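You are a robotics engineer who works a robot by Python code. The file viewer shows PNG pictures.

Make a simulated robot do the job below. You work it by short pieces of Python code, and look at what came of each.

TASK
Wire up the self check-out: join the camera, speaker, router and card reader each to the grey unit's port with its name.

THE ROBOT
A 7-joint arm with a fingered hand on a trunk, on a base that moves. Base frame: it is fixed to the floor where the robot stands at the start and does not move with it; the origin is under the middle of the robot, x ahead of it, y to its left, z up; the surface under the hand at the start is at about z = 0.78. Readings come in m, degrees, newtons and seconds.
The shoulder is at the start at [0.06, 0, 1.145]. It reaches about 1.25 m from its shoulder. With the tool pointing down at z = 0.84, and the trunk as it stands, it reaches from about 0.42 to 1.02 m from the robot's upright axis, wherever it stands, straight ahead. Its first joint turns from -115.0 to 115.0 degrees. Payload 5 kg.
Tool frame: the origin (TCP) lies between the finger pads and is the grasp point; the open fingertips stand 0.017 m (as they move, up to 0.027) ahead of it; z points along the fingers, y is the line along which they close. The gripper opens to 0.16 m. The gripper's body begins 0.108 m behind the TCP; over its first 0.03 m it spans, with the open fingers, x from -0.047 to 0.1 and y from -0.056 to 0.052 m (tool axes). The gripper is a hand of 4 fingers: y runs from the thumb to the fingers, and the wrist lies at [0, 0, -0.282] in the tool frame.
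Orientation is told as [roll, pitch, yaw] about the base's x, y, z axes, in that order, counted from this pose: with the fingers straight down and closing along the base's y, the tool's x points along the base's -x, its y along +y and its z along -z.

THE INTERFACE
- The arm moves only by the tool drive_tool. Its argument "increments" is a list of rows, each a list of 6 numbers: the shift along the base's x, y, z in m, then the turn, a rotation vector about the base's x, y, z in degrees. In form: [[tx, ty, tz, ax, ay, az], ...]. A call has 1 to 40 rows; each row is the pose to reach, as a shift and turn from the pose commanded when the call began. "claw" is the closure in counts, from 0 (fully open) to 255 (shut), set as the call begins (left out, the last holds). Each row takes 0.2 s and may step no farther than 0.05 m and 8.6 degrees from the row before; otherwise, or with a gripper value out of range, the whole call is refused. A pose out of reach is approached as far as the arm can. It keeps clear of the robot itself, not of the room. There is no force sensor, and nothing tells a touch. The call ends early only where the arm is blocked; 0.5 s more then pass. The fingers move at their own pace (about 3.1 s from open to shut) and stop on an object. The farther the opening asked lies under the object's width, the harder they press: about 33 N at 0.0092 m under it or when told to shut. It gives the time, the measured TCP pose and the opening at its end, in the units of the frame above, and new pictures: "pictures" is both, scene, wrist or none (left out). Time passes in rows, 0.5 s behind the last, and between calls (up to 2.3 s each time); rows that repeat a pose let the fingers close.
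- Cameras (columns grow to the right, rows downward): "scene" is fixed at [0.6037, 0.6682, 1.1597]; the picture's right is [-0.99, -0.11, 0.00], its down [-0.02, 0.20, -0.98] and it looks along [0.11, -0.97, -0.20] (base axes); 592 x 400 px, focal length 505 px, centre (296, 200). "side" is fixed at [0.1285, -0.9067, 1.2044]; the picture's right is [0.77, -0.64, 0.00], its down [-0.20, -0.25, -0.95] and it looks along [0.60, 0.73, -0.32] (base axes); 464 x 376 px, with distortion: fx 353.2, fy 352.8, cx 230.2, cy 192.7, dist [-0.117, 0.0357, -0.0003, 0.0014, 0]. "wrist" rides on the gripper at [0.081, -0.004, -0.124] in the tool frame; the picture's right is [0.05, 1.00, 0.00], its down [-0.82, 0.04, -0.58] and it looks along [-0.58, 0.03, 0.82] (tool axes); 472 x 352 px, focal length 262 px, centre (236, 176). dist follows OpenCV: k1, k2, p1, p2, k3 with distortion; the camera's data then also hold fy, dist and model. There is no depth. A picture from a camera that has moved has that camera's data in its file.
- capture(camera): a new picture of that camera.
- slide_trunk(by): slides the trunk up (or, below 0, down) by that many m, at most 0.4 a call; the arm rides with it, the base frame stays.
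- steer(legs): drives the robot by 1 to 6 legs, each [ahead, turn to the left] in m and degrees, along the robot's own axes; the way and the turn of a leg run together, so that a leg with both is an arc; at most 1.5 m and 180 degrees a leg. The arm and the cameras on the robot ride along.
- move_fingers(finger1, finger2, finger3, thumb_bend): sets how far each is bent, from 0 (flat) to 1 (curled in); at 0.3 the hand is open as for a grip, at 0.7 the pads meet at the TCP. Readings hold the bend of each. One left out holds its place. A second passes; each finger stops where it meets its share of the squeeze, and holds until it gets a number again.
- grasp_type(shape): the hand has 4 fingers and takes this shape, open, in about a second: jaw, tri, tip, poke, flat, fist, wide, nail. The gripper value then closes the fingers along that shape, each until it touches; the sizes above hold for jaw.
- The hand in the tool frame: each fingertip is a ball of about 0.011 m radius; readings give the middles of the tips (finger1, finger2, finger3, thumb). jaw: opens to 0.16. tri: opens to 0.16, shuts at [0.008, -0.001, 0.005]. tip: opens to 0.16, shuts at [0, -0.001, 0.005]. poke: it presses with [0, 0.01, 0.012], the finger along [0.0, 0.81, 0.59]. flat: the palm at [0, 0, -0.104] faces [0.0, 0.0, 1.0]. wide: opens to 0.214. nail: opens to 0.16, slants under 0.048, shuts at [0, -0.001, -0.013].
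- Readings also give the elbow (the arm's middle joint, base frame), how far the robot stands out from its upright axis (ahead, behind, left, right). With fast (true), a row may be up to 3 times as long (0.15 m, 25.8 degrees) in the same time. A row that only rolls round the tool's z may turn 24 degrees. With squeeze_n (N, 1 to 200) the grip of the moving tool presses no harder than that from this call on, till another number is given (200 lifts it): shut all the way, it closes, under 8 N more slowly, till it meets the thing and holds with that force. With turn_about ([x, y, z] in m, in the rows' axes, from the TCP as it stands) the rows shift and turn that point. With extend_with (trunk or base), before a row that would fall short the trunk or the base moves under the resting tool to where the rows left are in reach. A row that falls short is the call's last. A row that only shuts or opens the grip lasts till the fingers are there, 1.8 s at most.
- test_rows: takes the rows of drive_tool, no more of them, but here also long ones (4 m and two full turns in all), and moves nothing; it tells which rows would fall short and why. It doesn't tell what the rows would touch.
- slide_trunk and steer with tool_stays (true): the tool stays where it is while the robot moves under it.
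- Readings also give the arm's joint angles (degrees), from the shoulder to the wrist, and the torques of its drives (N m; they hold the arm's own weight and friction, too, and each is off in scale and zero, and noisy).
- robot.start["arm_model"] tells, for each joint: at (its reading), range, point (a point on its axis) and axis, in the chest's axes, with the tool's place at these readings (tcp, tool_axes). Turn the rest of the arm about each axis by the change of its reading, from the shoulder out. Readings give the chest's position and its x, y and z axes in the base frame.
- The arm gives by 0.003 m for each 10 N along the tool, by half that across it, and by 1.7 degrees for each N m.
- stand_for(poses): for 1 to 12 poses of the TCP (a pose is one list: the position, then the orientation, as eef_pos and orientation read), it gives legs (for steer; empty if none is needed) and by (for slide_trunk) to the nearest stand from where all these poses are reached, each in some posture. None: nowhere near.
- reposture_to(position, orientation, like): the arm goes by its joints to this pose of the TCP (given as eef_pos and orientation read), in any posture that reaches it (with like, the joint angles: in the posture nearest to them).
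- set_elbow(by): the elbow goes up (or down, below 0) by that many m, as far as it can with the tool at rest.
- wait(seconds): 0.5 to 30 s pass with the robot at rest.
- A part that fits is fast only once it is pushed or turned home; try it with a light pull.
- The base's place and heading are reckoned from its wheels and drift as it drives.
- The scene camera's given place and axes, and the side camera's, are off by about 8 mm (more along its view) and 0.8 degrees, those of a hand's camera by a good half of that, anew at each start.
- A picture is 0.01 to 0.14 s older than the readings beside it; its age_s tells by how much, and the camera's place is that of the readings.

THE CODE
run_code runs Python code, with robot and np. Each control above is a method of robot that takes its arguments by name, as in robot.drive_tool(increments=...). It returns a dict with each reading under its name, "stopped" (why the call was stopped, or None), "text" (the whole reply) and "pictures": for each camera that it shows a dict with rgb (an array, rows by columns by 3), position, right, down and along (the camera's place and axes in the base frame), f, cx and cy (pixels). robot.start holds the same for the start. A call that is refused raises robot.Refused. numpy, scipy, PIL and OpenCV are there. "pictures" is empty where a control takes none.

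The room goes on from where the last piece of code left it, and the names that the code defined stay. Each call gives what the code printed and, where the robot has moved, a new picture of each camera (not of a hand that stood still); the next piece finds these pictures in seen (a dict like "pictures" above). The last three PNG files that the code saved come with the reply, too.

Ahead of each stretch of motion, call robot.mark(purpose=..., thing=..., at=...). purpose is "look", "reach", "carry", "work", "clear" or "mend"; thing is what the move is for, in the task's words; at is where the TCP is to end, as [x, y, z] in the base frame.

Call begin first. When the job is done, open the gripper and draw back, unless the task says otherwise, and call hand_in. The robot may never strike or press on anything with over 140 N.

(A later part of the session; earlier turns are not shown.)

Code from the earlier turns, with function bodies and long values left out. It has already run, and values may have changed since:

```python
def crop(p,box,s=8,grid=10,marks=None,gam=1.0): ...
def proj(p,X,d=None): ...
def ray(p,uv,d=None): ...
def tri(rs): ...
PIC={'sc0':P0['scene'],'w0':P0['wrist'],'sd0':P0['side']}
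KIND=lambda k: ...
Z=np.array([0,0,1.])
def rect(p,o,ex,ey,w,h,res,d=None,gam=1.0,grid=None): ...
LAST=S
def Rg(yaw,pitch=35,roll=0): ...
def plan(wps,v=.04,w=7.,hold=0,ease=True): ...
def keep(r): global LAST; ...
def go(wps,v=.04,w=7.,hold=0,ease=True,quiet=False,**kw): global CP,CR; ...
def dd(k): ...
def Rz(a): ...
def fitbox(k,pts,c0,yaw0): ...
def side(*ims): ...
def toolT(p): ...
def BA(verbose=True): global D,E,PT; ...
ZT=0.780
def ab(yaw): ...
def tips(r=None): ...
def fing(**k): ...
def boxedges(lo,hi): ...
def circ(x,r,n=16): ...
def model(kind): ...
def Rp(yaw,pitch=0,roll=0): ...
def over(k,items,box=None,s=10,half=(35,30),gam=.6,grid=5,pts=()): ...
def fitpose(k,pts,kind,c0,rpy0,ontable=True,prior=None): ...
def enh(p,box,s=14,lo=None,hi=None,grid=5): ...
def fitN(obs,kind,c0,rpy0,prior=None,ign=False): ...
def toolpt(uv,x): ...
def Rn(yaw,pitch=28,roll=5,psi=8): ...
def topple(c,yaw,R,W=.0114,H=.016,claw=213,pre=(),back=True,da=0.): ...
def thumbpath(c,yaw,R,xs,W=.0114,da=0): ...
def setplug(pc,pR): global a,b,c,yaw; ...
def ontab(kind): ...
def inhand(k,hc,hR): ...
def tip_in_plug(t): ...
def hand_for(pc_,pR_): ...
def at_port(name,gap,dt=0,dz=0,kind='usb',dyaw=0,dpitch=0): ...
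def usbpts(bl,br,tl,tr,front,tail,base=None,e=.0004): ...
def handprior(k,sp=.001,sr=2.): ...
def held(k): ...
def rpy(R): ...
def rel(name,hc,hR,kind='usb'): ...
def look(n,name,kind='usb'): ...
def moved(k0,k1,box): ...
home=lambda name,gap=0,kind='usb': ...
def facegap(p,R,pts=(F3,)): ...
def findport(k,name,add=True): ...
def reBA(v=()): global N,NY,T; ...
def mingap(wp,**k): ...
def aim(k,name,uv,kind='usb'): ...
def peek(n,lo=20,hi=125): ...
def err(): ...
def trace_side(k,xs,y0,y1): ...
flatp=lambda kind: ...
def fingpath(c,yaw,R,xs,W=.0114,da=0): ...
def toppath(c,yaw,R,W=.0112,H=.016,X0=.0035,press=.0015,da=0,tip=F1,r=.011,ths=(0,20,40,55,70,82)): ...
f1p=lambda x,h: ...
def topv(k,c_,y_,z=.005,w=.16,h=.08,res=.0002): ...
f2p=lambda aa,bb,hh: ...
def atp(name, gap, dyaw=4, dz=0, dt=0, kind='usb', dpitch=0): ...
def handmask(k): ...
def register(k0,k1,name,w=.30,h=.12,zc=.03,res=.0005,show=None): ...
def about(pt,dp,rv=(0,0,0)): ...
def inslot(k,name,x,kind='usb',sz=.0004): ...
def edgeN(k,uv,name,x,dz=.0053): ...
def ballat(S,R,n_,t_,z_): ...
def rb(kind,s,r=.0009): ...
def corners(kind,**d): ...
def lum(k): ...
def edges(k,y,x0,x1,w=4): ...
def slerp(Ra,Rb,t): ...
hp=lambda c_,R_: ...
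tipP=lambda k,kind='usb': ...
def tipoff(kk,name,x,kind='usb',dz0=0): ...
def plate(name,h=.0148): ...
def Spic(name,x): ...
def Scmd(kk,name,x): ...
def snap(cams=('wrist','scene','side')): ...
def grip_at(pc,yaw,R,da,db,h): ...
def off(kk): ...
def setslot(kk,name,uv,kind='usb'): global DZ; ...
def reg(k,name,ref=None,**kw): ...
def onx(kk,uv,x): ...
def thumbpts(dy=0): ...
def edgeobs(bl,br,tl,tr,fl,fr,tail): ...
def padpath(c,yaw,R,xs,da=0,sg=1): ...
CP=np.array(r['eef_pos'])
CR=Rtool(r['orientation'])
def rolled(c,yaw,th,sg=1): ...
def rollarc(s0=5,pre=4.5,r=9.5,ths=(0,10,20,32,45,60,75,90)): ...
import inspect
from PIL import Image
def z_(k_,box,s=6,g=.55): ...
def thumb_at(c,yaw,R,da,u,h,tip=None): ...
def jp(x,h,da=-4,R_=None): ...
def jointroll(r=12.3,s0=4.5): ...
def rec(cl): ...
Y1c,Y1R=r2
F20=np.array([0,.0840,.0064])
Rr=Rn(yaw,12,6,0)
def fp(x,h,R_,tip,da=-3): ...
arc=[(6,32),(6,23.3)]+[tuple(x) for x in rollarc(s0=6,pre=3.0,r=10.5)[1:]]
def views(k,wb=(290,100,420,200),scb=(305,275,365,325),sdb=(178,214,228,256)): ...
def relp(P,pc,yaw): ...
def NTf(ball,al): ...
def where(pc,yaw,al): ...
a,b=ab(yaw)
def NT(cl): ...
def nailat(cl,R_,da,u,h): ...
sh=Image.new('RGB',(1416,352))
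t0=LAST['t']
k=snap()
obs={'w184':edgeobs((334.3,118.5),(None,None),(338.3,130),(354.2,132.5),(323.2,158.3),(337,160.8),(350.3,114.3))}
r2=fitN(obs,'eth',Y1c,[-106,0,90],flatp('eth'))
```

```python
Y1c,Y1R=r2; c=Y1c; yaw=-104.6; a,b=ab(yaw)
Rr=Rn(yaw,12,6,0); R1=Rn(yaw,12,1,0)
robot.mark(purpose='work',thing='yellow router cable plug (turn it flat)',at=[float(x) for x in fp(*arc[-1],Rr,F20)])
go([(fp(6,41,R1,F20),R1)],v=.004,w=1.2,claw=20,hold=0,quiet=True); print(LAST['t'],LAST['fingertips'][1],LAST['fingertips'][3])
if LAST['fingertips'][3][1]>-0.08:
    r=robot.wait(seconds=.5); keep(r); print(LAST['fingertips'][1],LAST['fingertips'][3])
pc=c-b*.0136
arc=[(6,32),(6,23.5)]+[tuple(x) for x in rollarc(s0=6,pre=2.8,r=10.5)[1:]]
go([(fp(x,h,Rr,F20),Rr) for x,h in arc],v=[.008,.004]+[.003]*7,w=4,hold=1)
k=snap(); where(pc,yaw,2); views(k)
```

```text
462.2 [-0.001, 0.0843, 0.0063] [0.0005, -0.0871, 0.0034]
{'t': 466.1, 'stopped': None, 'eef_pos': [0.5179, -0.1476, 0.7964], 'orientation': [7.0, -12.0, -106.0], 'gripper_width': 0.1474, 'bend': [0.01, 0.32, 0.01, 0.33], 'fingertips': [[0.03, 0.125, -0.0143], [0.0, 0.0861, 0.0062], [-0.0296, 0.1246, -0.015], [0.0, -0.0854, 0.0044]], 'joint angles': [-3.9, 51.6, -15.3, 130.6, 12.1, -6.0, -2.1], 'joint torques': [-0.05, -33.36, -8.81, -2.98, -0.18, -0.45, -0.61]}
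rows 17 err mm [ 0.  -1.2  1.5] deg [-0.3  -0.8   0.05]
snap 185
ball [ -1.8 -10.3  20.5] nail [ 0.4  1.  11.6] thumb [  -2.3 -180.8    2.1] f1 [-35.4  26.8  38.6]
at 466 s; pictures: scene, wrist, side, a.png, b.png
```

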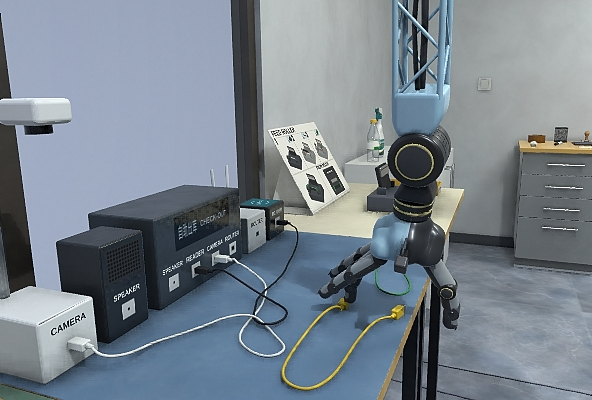

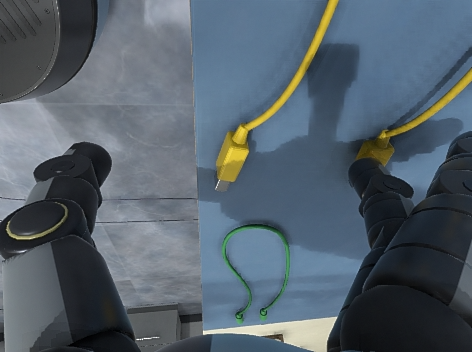

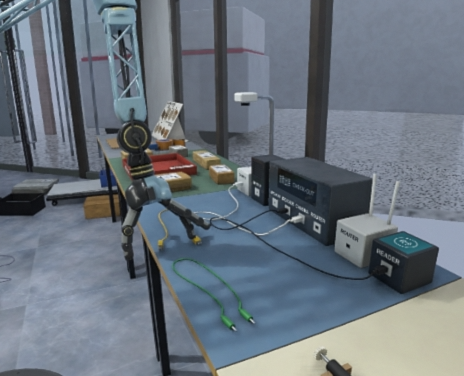

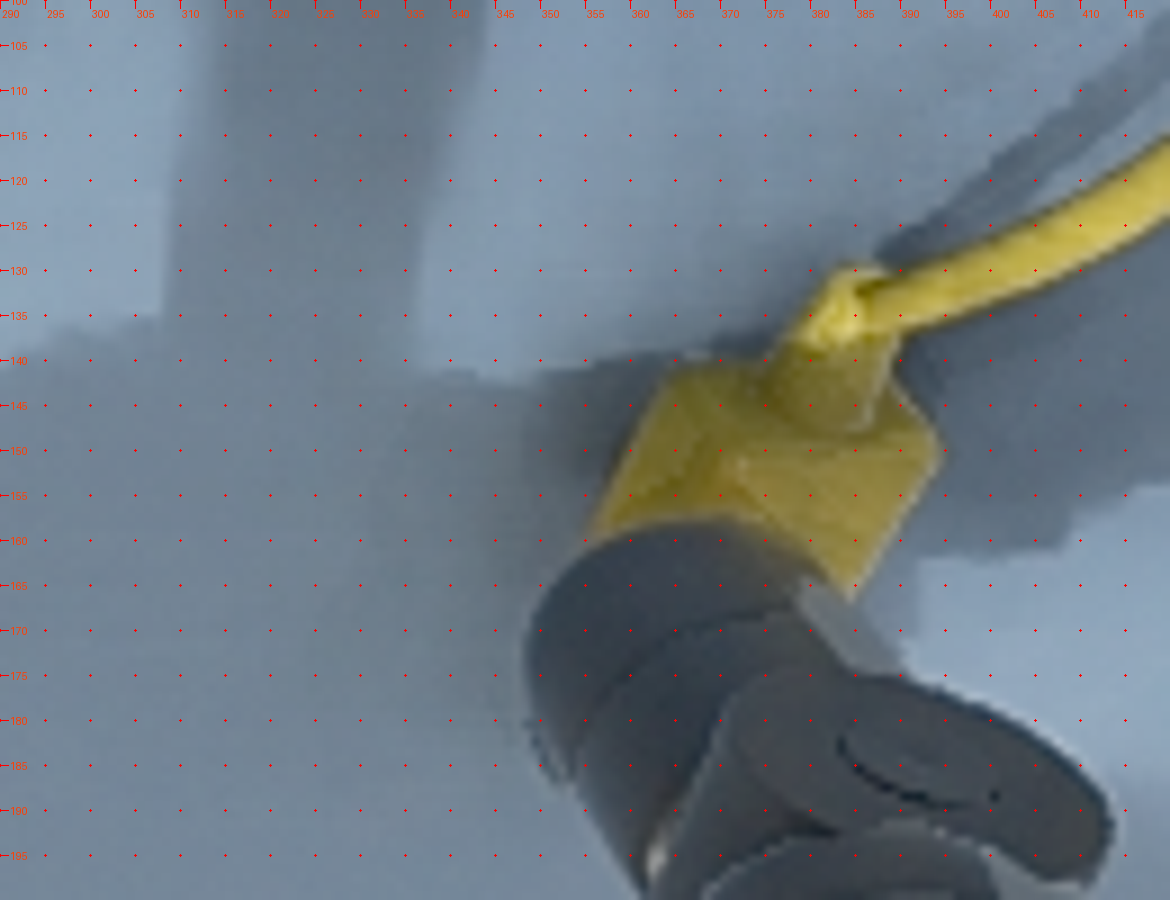

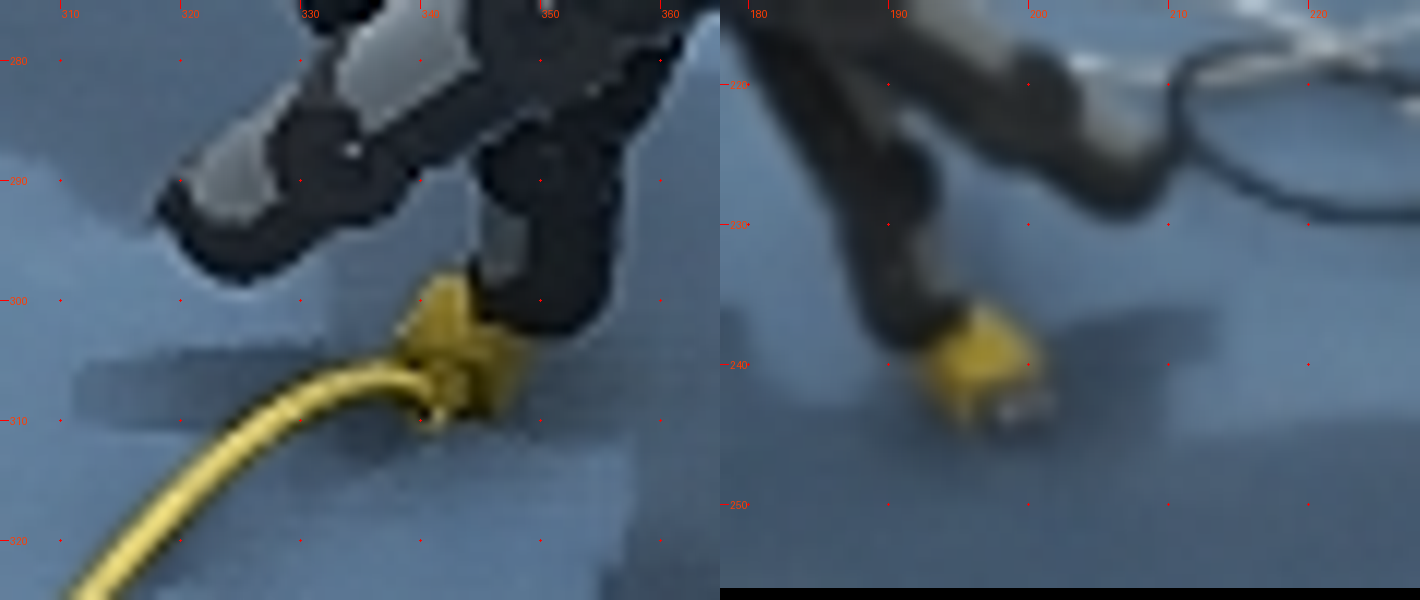

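```python
pc=pc+b*.0005
wps=[nailat(20,Rn(yaw,12,ro,0),da,u,h) for ro,da,u,h in [(2,-1,0,11.5),(-2,-1,1,12.8),(-5,-1,2,14.0)]]
go(wps,v=.01,w=3.5,hold=1)
k=snap(); where(pc,yaw,4); views(k)
```

```text
{'t': 467.6, 'stopped': None, 'eef_pos': [0.5244, -0.1486, 0.8187], 'orientation': [-5.4, -12.3, -103.5], 'gripper_width': 0.1467, 'bend': [0.01, 0.34, 0.01, 0.34], 'fingertips': [[0.03, 0.125, -0.0143], [-0.0006, 0.0833, 0.0071], [-0.0296, 0.1246, -0.015], [0.0, -0.0854, 0.0044]], 'joint angles': [-5.5, 50.5, -18.5, 123.1, 10.1, 14.9, -3.3], 'joint torques': [-0.24, -37.89, -10.89, -5.05, -0.18, -0.48, -0.48]}
rows 6 err mm [-0.5 -0.7 -0.4] deg [-0.27  0.36 -0.02]
snap 186
ball [-1.4 -8.1 24.4] nail [ 0.9  0.7 13.1] thumb [  -3.2 -175.9   42.1] f1 [-35.8  34.8  34.9]
at 468 s; pictures: scene, wrist, side, a.png, b.png
```

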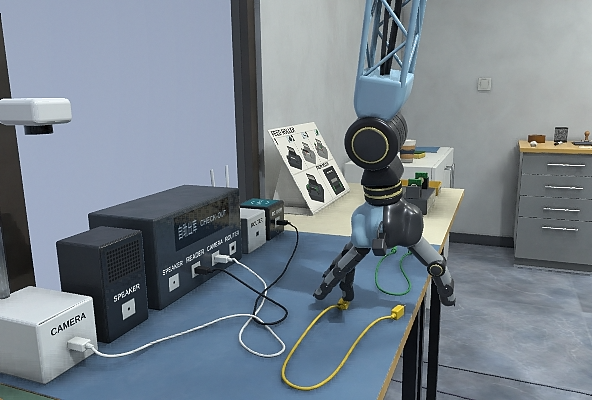

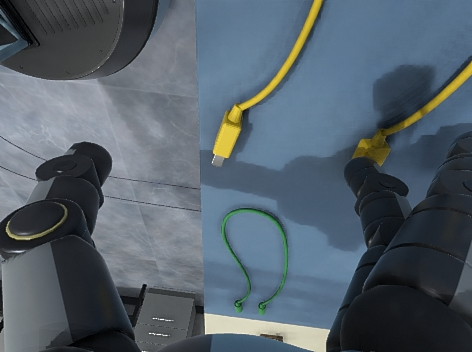

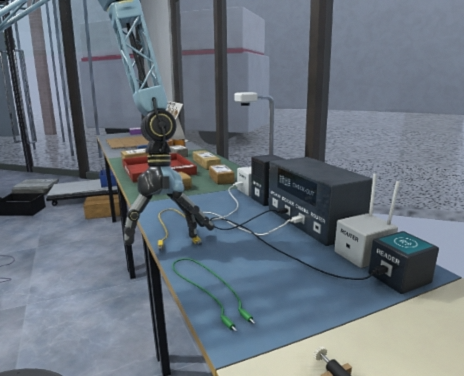

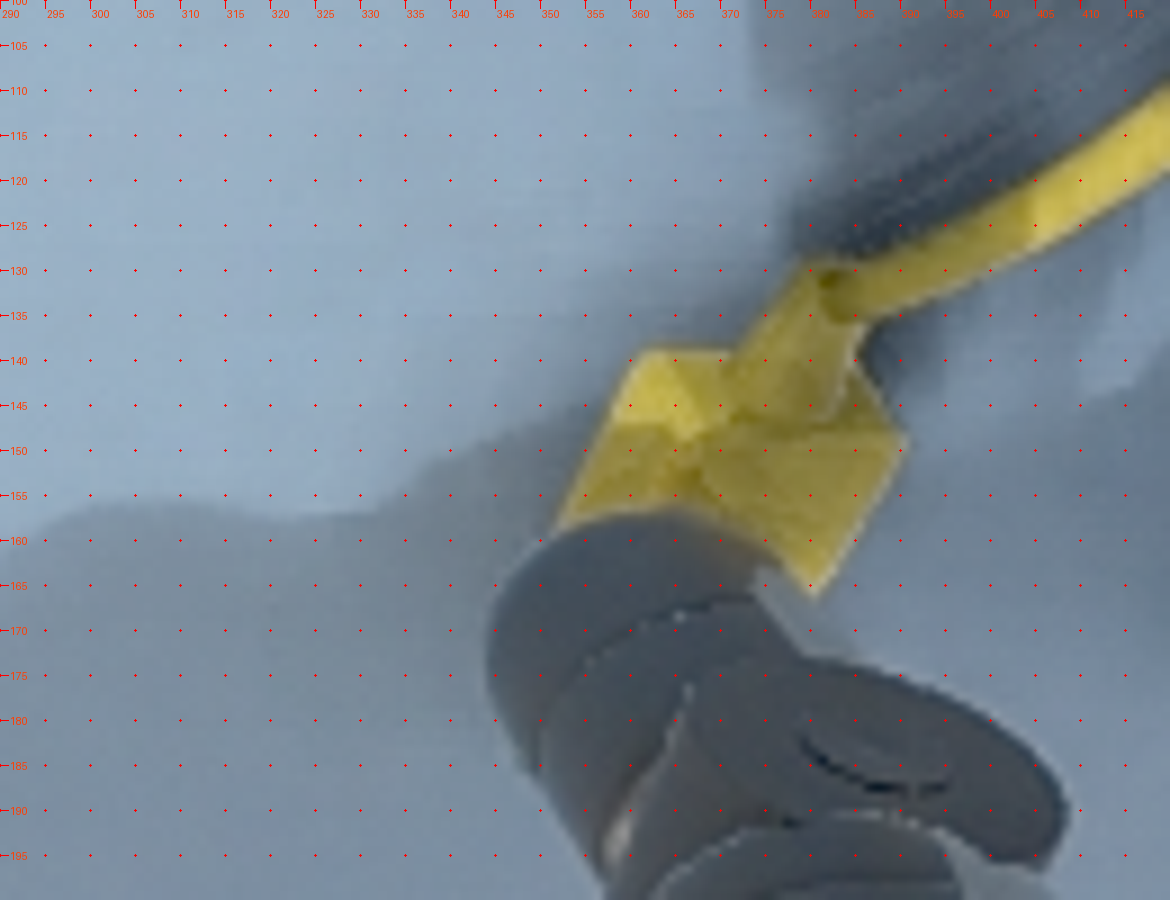

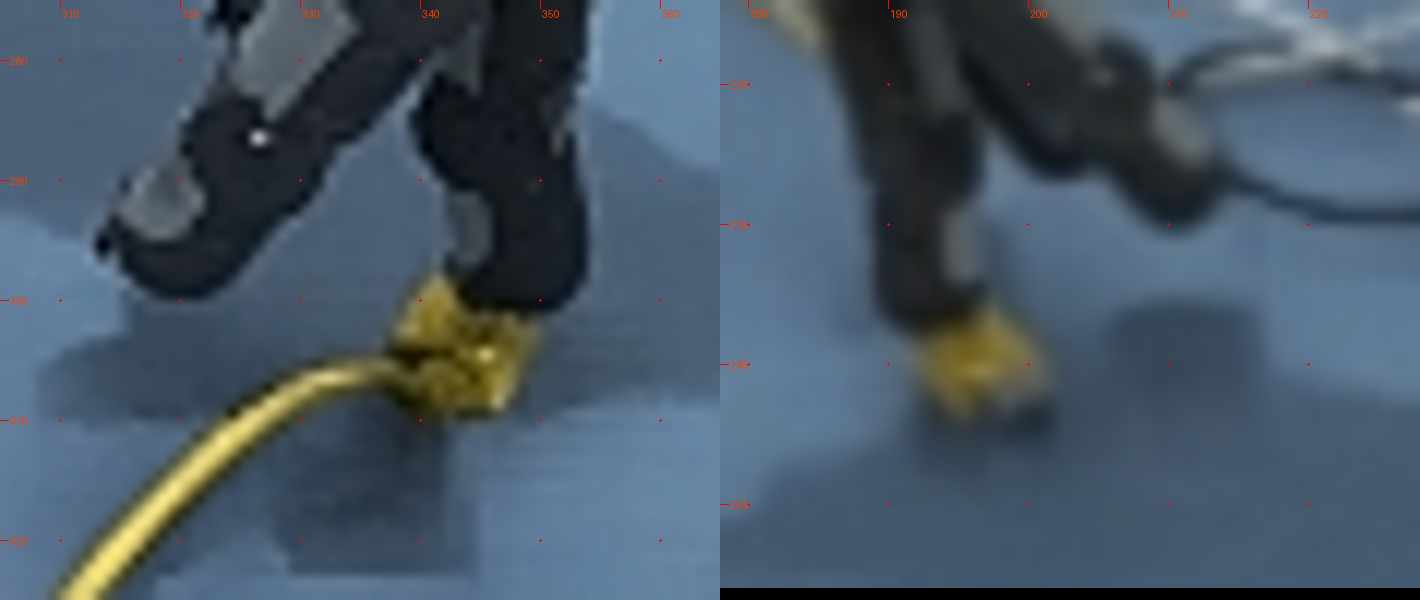

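```python
from scipy.spatial.transform import Rotation as Rot
def gox(wps,**kw):
    global CP,CR
    rows=[[float(x) for x in np.r_[p-CP,Rot.from_matrix(R_@CR.T).as_rotvec(degrees=True)]] for p,R_ in wps]
    r=robot.drive_tool(increments=rows,**kw); CP=np.array(wps[-1][0],float); CR=wps[-1][1]; keep(r)
    print(r['t'],r['stopped'],'err',((np.array(r['eef_pos'])-CP)*1000).round(1),r['fingertips'][1],r['fingertips'][3],r['gripper_width']); return r
def stage(cls,ros,u=2,h=14.6,da=-2,pit=12):
    gox([nailat(cl,Rn(yaw,pit,ro,0),da,u,h) for cl,ro in zip(cls,ros)],claw=cls[-1])
stage([37,54,71],[-5,-5,-5])
k=snap(); where(pc,yaw,22); views(k,wb=(280,100,410,200))
```

```text
468.8 None err [-0.  -1.6  0.9] [-0.0005, 0.0678, 0.0065] [-0.0007, -0.0743, 0.0052] 0.1194
snap 187
ball [-2.5 -3.5 29.1] nail [ 0.4  1.3 15.7] thumb [  -3.1 -144.8   43.3] f1 [-36.8  53.1  37.5]
at 469 s; pictures: scene, wrist, side, a.png, b.png
```

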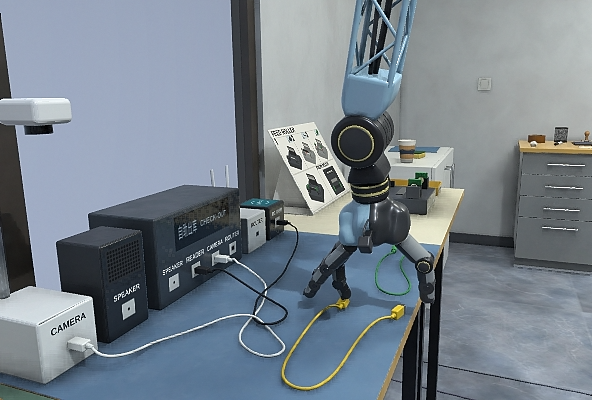

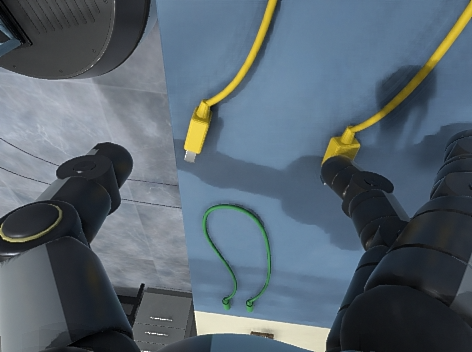

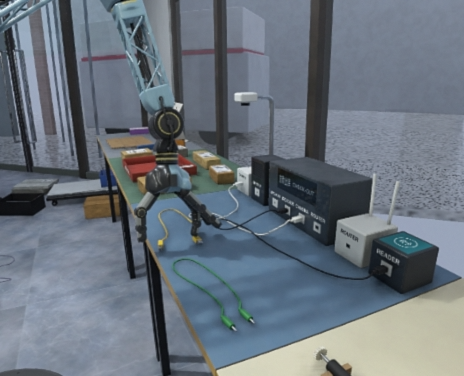

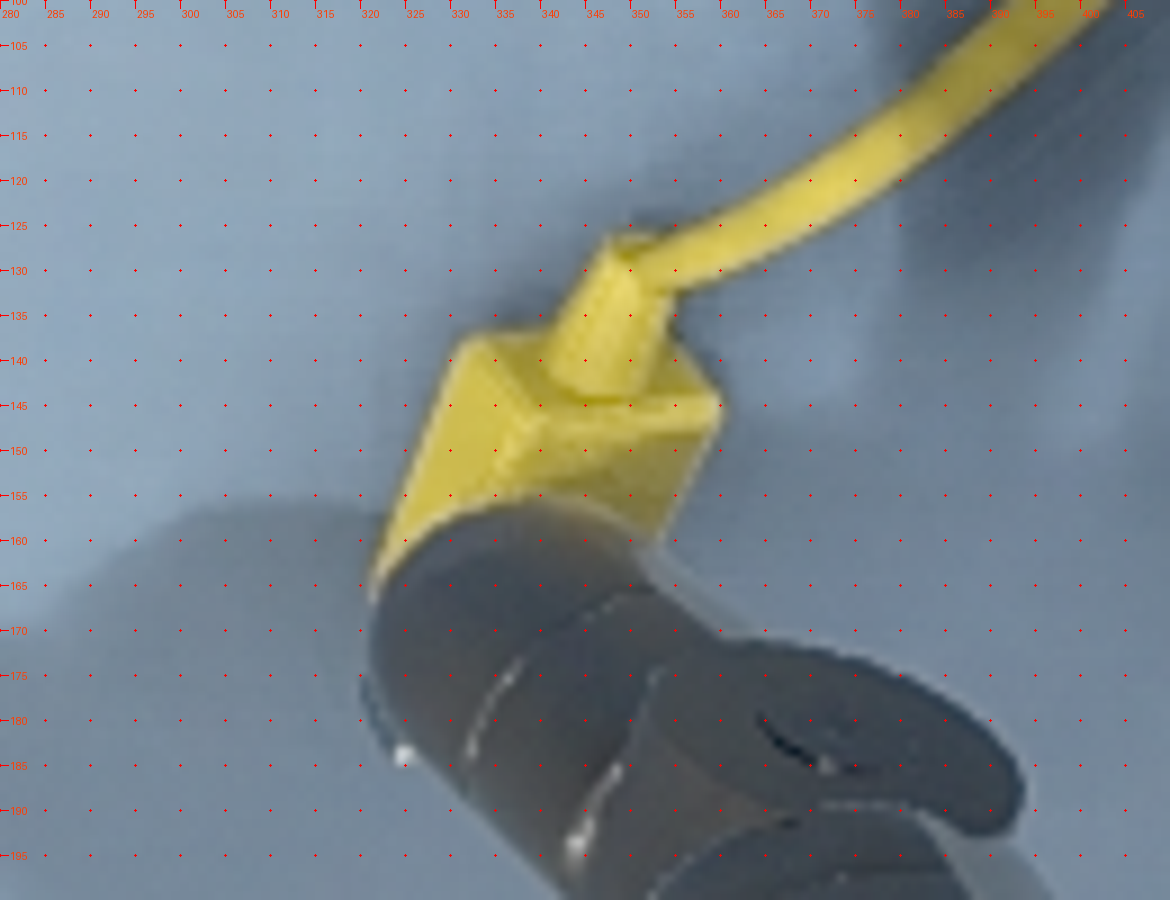

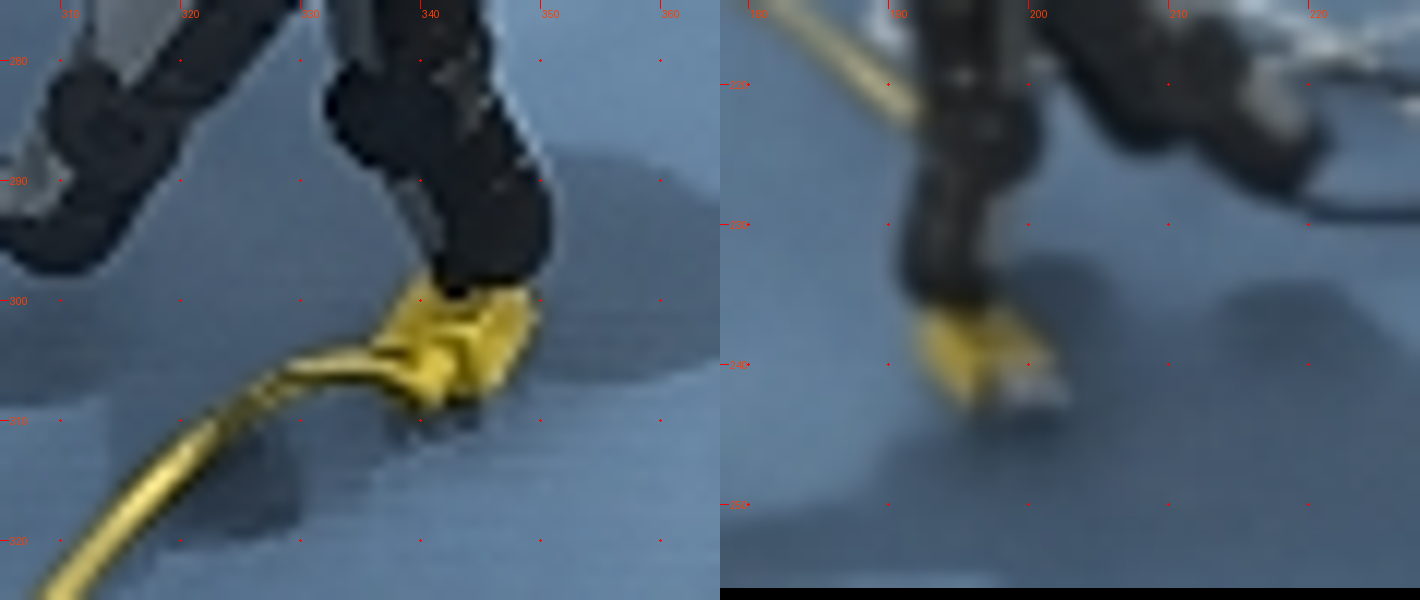

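```python
def pivp(kind='eth'):
    # plug rests on its +b bottom edge
    return None
obs={'w187':{('p',-0.0131,-0.0076,-0.0052):(331.5,137.3),('p',-0.0133,-0.0078,0.0054):(339,146.5),('p',-0.0133,0.0078,0.0054):(360.5,144.5),('p',-0.0225,0,0):(351,129)}}
from scipy.optimize import least_squares
def fitpiv(obs,c0,yaw0,th0):
    def pose(x):
        R_=Rot.from_euler('zyx',[x[2],0,0],degrees=True).as_matrix()@Rot.from_euler('x',-x[3],degrees=True).as_matrix()
        t=np.radians(abs(x[3])); return np.array([x[0],x[1],ZT+.0004+.008*np.sin(t)+.0056*np.cos(t)]),R_
    def f(x):
        p,R_=pose(x); e=[]
        for kk,o in obs.items():
            for key,uv in o.items():
                q=proj(PIC[kk],p+R_@np.array(key[1:]),dd(kk)); e+=list(np.ravel(q)[:2]-np.array(uv))
        return e
    s=least_squares(f,[c0[0],c0[1],yaw0,th0],x_scale=[.001,.001,1,1]); p,R_=pose(s.x)
    piv=p+R_@np.array([0,.008,-.0056]); a_,b_=ab(s.x[2]); fl=np.r_[piv[:2],ZT+.0056]-b_*.008
    print('yaw,back',s.x[2:].round(1),'flat centre',fl.round(4),'res',np.round(s.fun,1)); return fl,s.x[2],s.x[3]
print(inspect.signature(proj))
fl,yw,tb=fitpiv(obs,pc,yaw,20); print(pc, relp(fl,pc,yaw))
```

```text
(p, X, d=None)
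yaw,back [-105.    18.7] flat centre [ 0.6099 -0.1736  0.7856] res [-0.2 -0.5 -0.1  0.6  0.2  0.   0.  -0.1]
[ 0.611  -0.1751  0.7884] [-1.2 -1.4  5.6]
at 469 s; pictures: none, as the robot has not moved
```

```python
pc=fl.copy()
stage([88,105,122],[-5,-5,-5],u=3,h=14.0)
k=snap(['wrist']); where(pc,yaw,35)
crop(PIC['w%d'%k],(255,100,385,200),s=9,grid=5,gam=.6).save('a.png')
```

```text
470.0 None err [-0.2 -1.2 -0.2] [0.0002, 0.0513, 0.0057] [0.0002, -0.0593, 0.0049] 0.0883
snap 188
ball [-4.   0.1 28.6] nail [-0.9  1.7 14.5] thumb [  -4.4 -110.    39.3] f1 [-37.5  73.7  35.6]
at 470 s; pictures: scene, wrist, side, a.png
```

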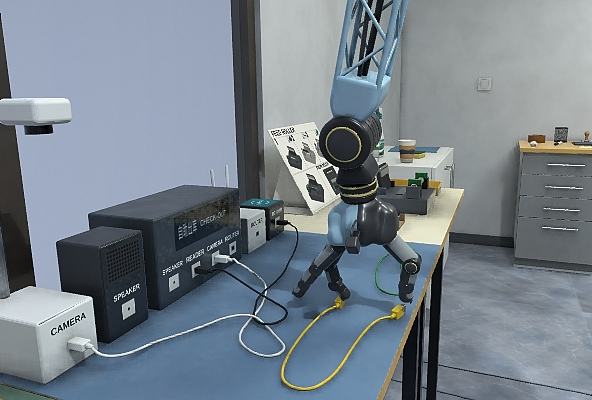

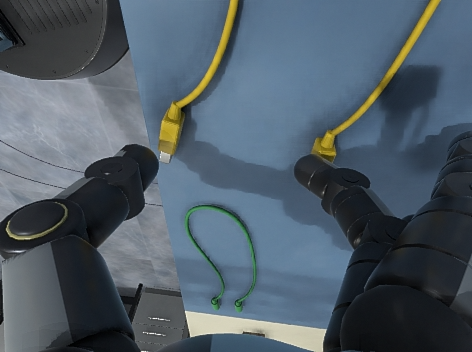

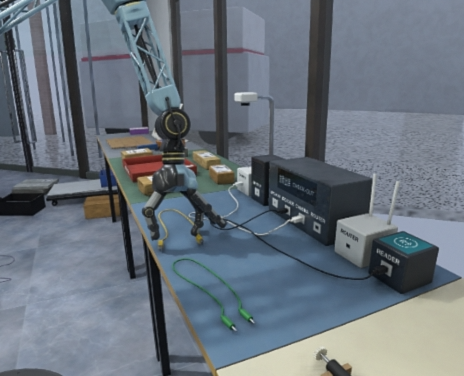

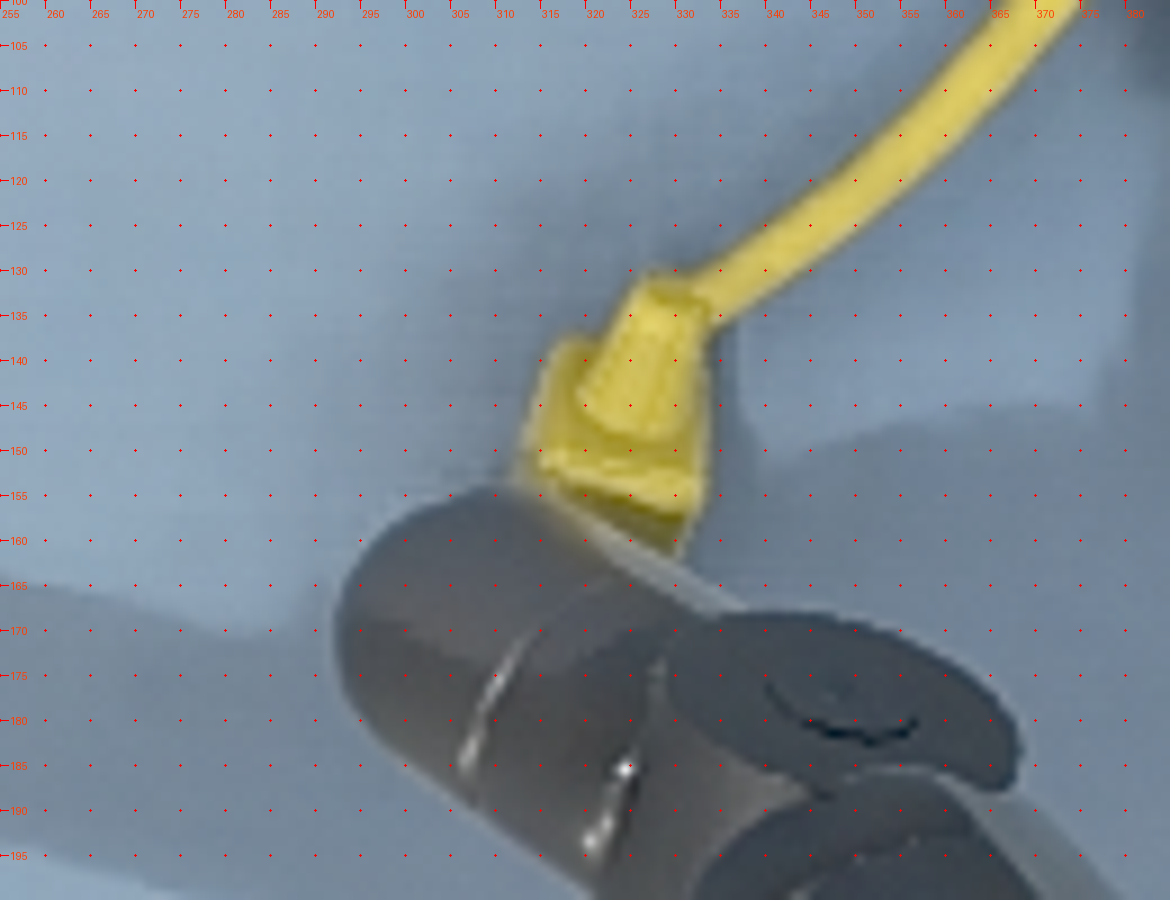

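```python
robot.mark(purpose='mend',thing='yellow router cable plug (turn it flat)',at=[float(x) for x in CP+Z*.02])
c=pc+b*.0136
R1=Rn(yaw,12,1,0)
go([(CP+Z*.014-b*.001,CR)],v=.008,quiet=True)
go([(fp(6,41,R1,F20),R1)],v=.006,w=1.5,claw=20,quiet=True); print(LAST['t'],LAST['fingertips'][1],LAST['fingertips'][3])
k=snap(); views(k,wb=(310,100,400,190))
```

```text
472.8 [0.0001, 0.084, 0.0065] [0.0002, -0.0868, 0.0042]
snap 189
at 473 s; pictures: scene, wrist, side, a.png, b.png
```

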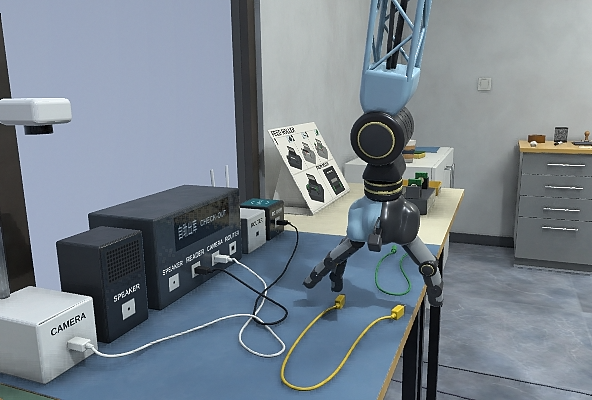

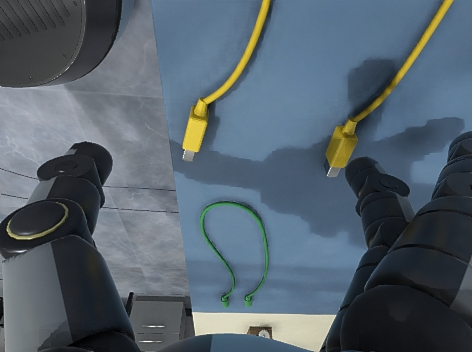

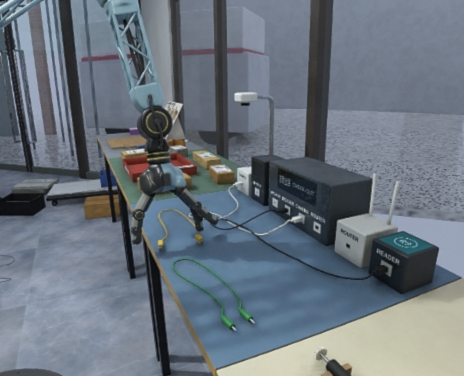

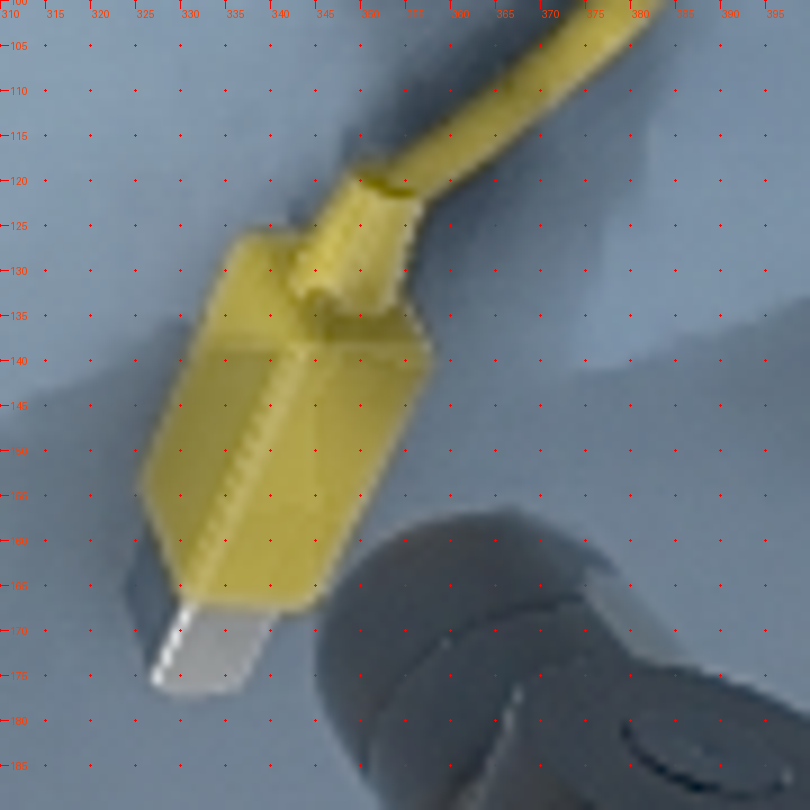

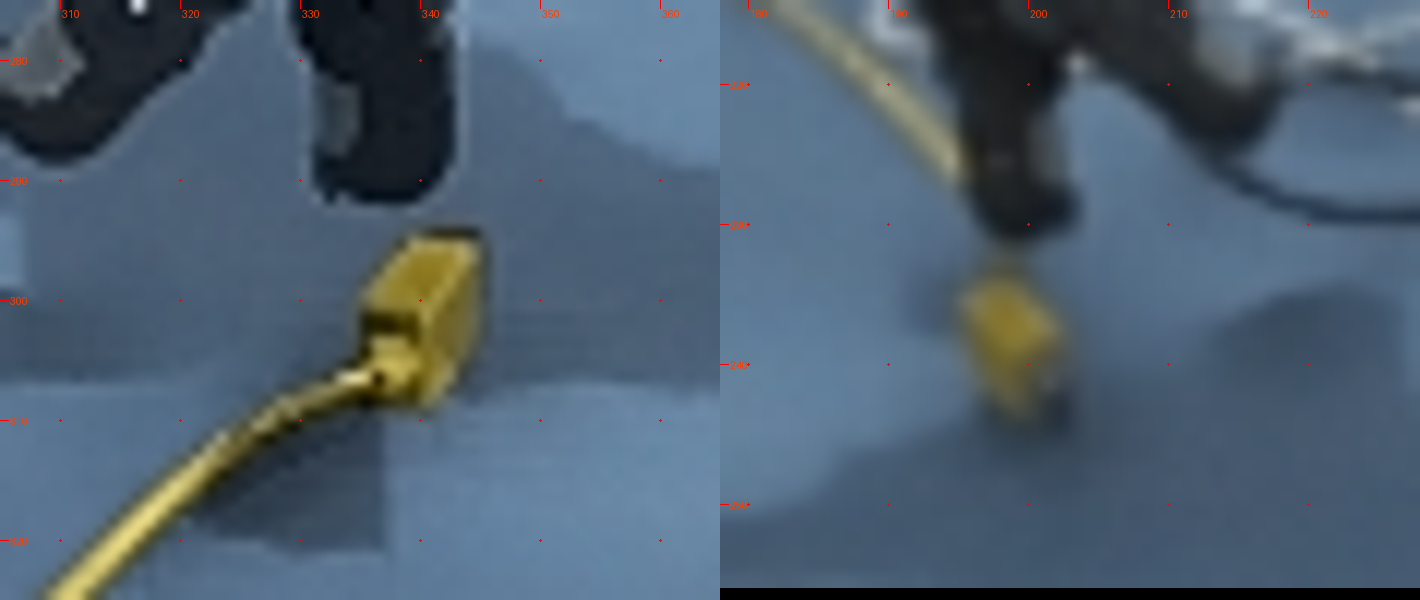

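```python
obs={'w189':edgeobs((336.3,125.8),(None,None),(342,138),(358.3,139),(330,166.8),(345,167.8),(352.8,120.3))}
obs['w189'][('p',0.0131,-0.0076,0.0056)]=(325.5,154)
r2=fitN(obs,'eth',Y1c,[-106,0,90],flatp('eth'))
def testpose(p,R_):
    rv=Rot.from_matrix(R_@CR.T).as_rotvec(degrees=True)
    r=robot.test_rows(increments=[[float(x) for x in np.r_[p-CP,rv]]]); print(r['text'][:600])
for yw,pi,ro in [(-120,20,75),(-110,30,70),(-135,25,80)]:
    testpose(np.array([.485,-.16,.785]),Rn(yw,pi,ro,0))
```

```text
[   0.6194   -0.18      0.7886 -104.5487   -1.8113   91.1738] sd [0.2 0.3 0.3 0.6 0.6 0.8] [-0.1 -0.7  0.7  0.6  1.2  0.4  1.1  0.2 -1.2 -0.4 -1.5  0.5 -0.2 -0.9  0.1  1.6 -1. ]
every row is in reach
fingertips at the last pose, as now bent (base frame): [[0.526, -0.146, 0.905], [0.507, -0.176, 0.864], [0.483, -0.188, 0.905], [0.467, -0.153, 0.701]]
every row is in reach
fingertips at the last pose, as now bent (base frame): [[0.538, -0.145, 0.9], [0.515, -0.175, 0.862], [0.495, -0.187, 0.904], [0.459, -0.154, 0.703]]
every row is in reach
fingertips at the last pose, as now bent (base frame): [[0.523, -0.152, 0.907], [0.497, -0.177, 0.866], [0.468, -0.177, 0.906], [0.475, -0.154, 0.699]]
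at 473 s; pictures: scene, wrist, side
```

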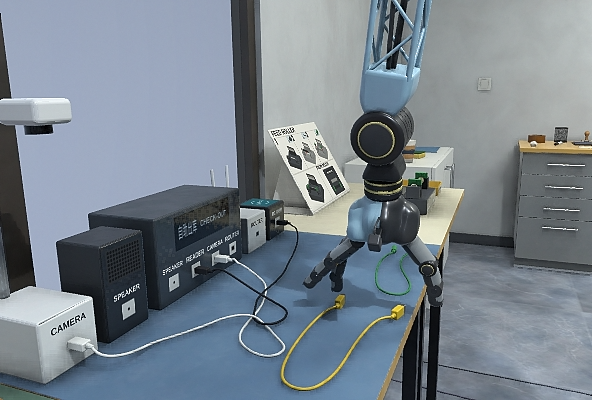

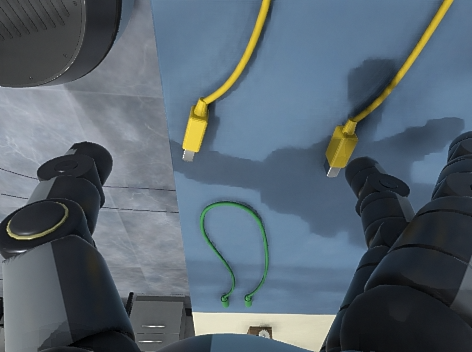

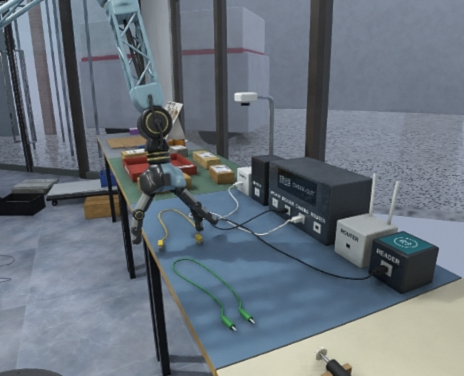

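```python
Y1c,Y1R=r2; c=Y1c; yaw=-104.6; a,b=ab(yaw)
Rr=Rn(yaw,12,6,0)
pc=c-b*.0136
robot.mark(purpose='work',thing='yellow router cable plug (turn it flat)',at=[float(x) for x in nailat(20,Rn(yaw,12,-6,0),-2,5,14.6)[0]])
wps=[(fp(x,h,Rr,F20),Rr) for x,h in arc]+[nailat(20,Rn(yaw,12,ro,0),da,u,h) for ro,da,u,h in [(2,-1,0,11.5),(-2,-1,2,13.2),(-6,-2,5,14.8)]]
go(wps,v=[.008,.004]+[.003]*7+[.01]*3,w=3.5,hold=1)
k=snap(); where(pc,yaw,4); views(k)
```

```text
{'t': 477.3, 'stopped': None, 'eef_pos': [0.5232, -0.1496, 0.821], 'orientation': [-6.3, -11.9, -103.3], 'gripper_width': 0.1486, 'bend': [0.02, 0.33, 0.05, 0.33], 'fingertips': [[0.0302, 0.1239, -0.0148], [-0.0005, 0.0836, 0.0065], [-0.0296, 0.1187, -0.01], [0.0003, -0.0862, 0.0044]], 'joint angles': [-4.7, 50.3, -18.2, 122.6, 9.5, 16.4, -3.4], 'joint torques': [0.76, -38.57, -10.24, -5.77, 0.06, -0.38, -0.53]}
rows 21 err mm [-0.6 -0.3 -0.5] deg [ 0.07  0.15 -0.01]
snap 190
ball [-3.2 -4.7 25.8] nail [-0.9  3.9 14.3] thumb [  -4.8 -173.3   45.9] f1 [-37.5  37.   35.8]
at 477 s; pictures: scene, wrist, side, a.png, b.png
```

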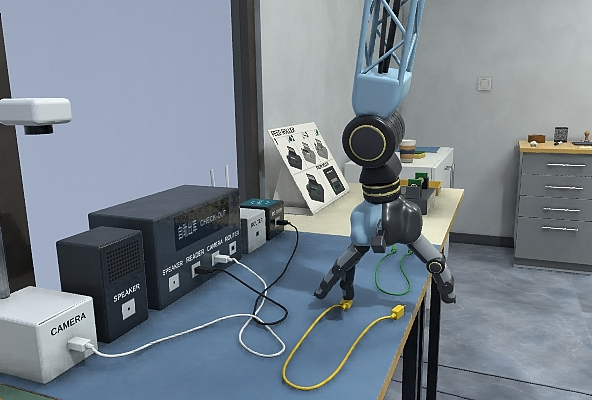

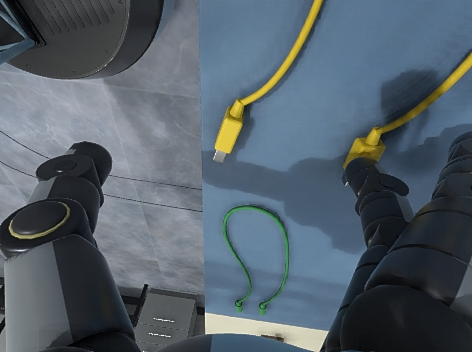

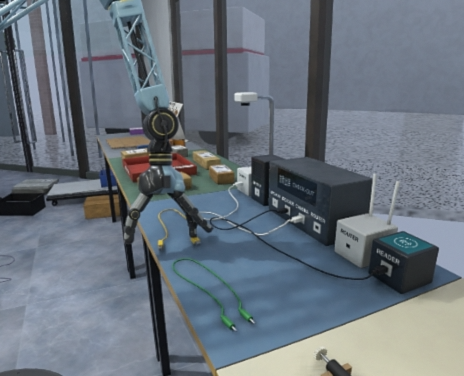

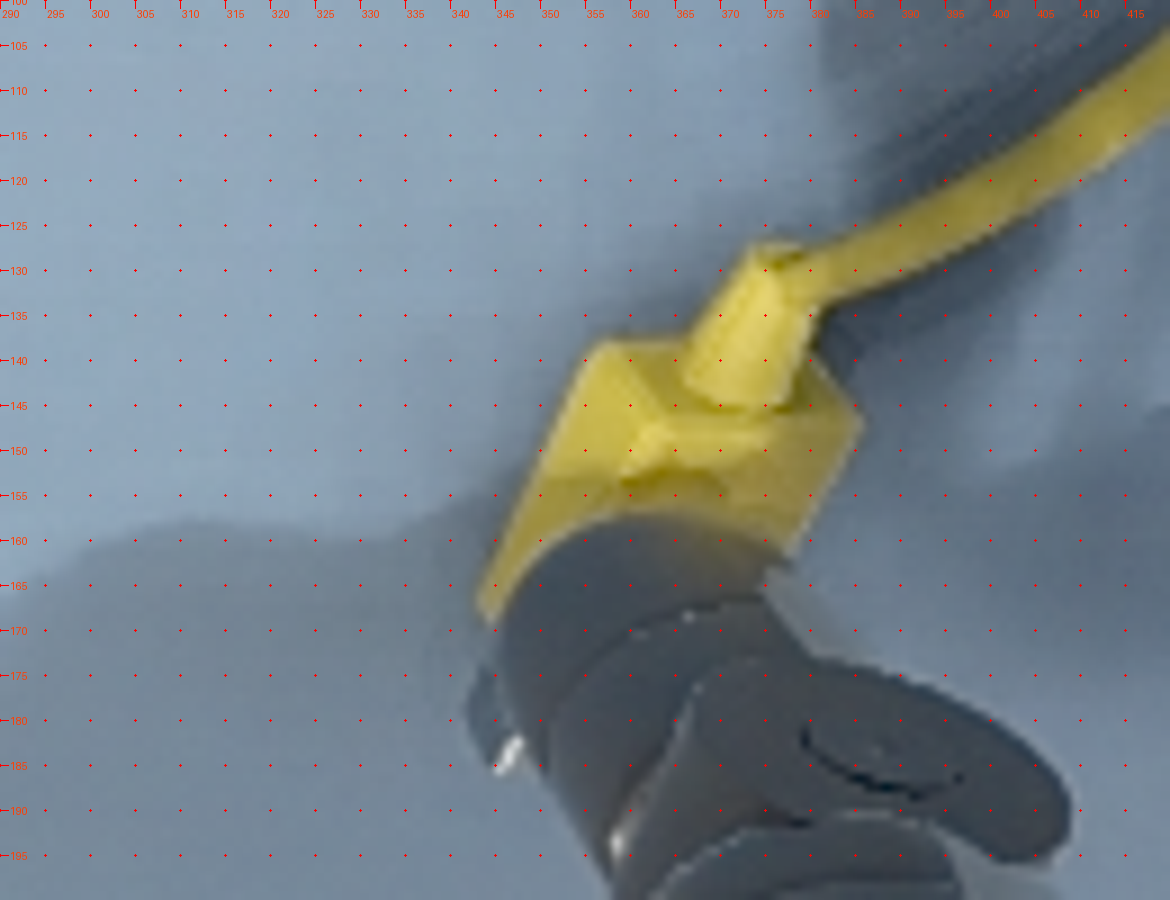

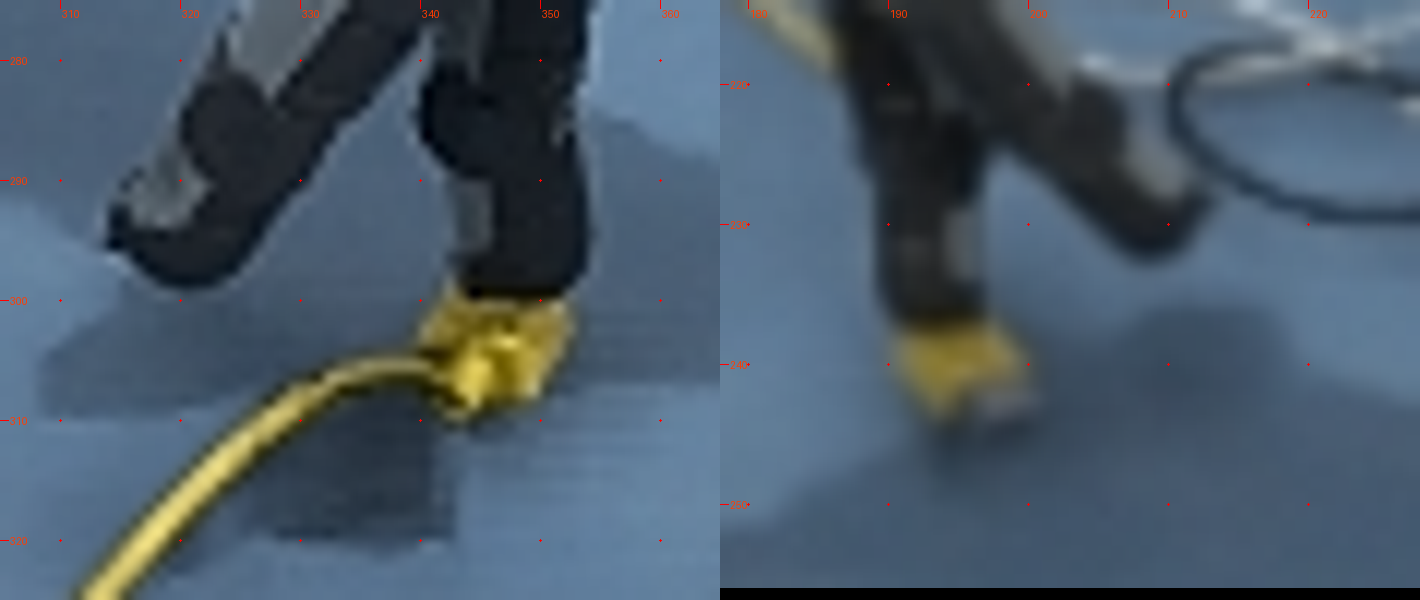

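```python
def pobs(kk,bl,tl,tr,tail): return {kk:{k_:v for k_,v in {('p',-0.0131,-0.0076,-0.0052):bl,('p',-0.0133,-0.0078,0.0054):tl,('p',-0.0133,0.0078,0.0054):tr,('p',-0.0225,0,0):tail}.items() if v is not None}}
fl,yw,tb=fitpiv(pobs('w190',(356,138),(363.3,147),(386.2,146.3),(377.3,130.3)),pc,yaw,12); print(relp(fl,pc,yaw))
pc=fl.copy()
robot.mark(purpose='reach',thing='yellow router cable plug',at=[float(x) for x in nailat(222,Rn(yaw,32,8,0),-6,12,8)[0]])
t0=LAST['t']
r=gox([nailat(20,Rn(yaw,12,-6,0),-2,6.5,15.0)],claw=42,squeeze_n=2,pictures='wrist')
ims=[r['pictures']['wrist']]
for i in range(3):
    rr=robot.capture(camera='wrist'); ims.append(rr['pictures']['wrist']); print(rr.get('t'))
sh=Image.new('RGB',(1440,1200))
for i,p_ in enumerate(ims): sh.paste(crop(p_,(300,110,420,210),s=6,grid=10,gam=.6),((i%2)*720,(i//2)*600))
sh.save('a.png')
```

```text
yaw,back [-104.2   14. ] flat centre [ 0.6062 -0.1761  0.7856] res [ 0.3 -0.6  0.1  0.6 -0.   0.1 -0.3 -0.2]
[-0.5 -0.2  5.6]
477.9 None err [-1.6 -1.6  0.3] [0.0005, 0.0777, 0.0076] [0.0005, -0.0813, 0.0051] 0.14
None
None
None
at 478 s; pictures: scene, wrist, side, a.png
```

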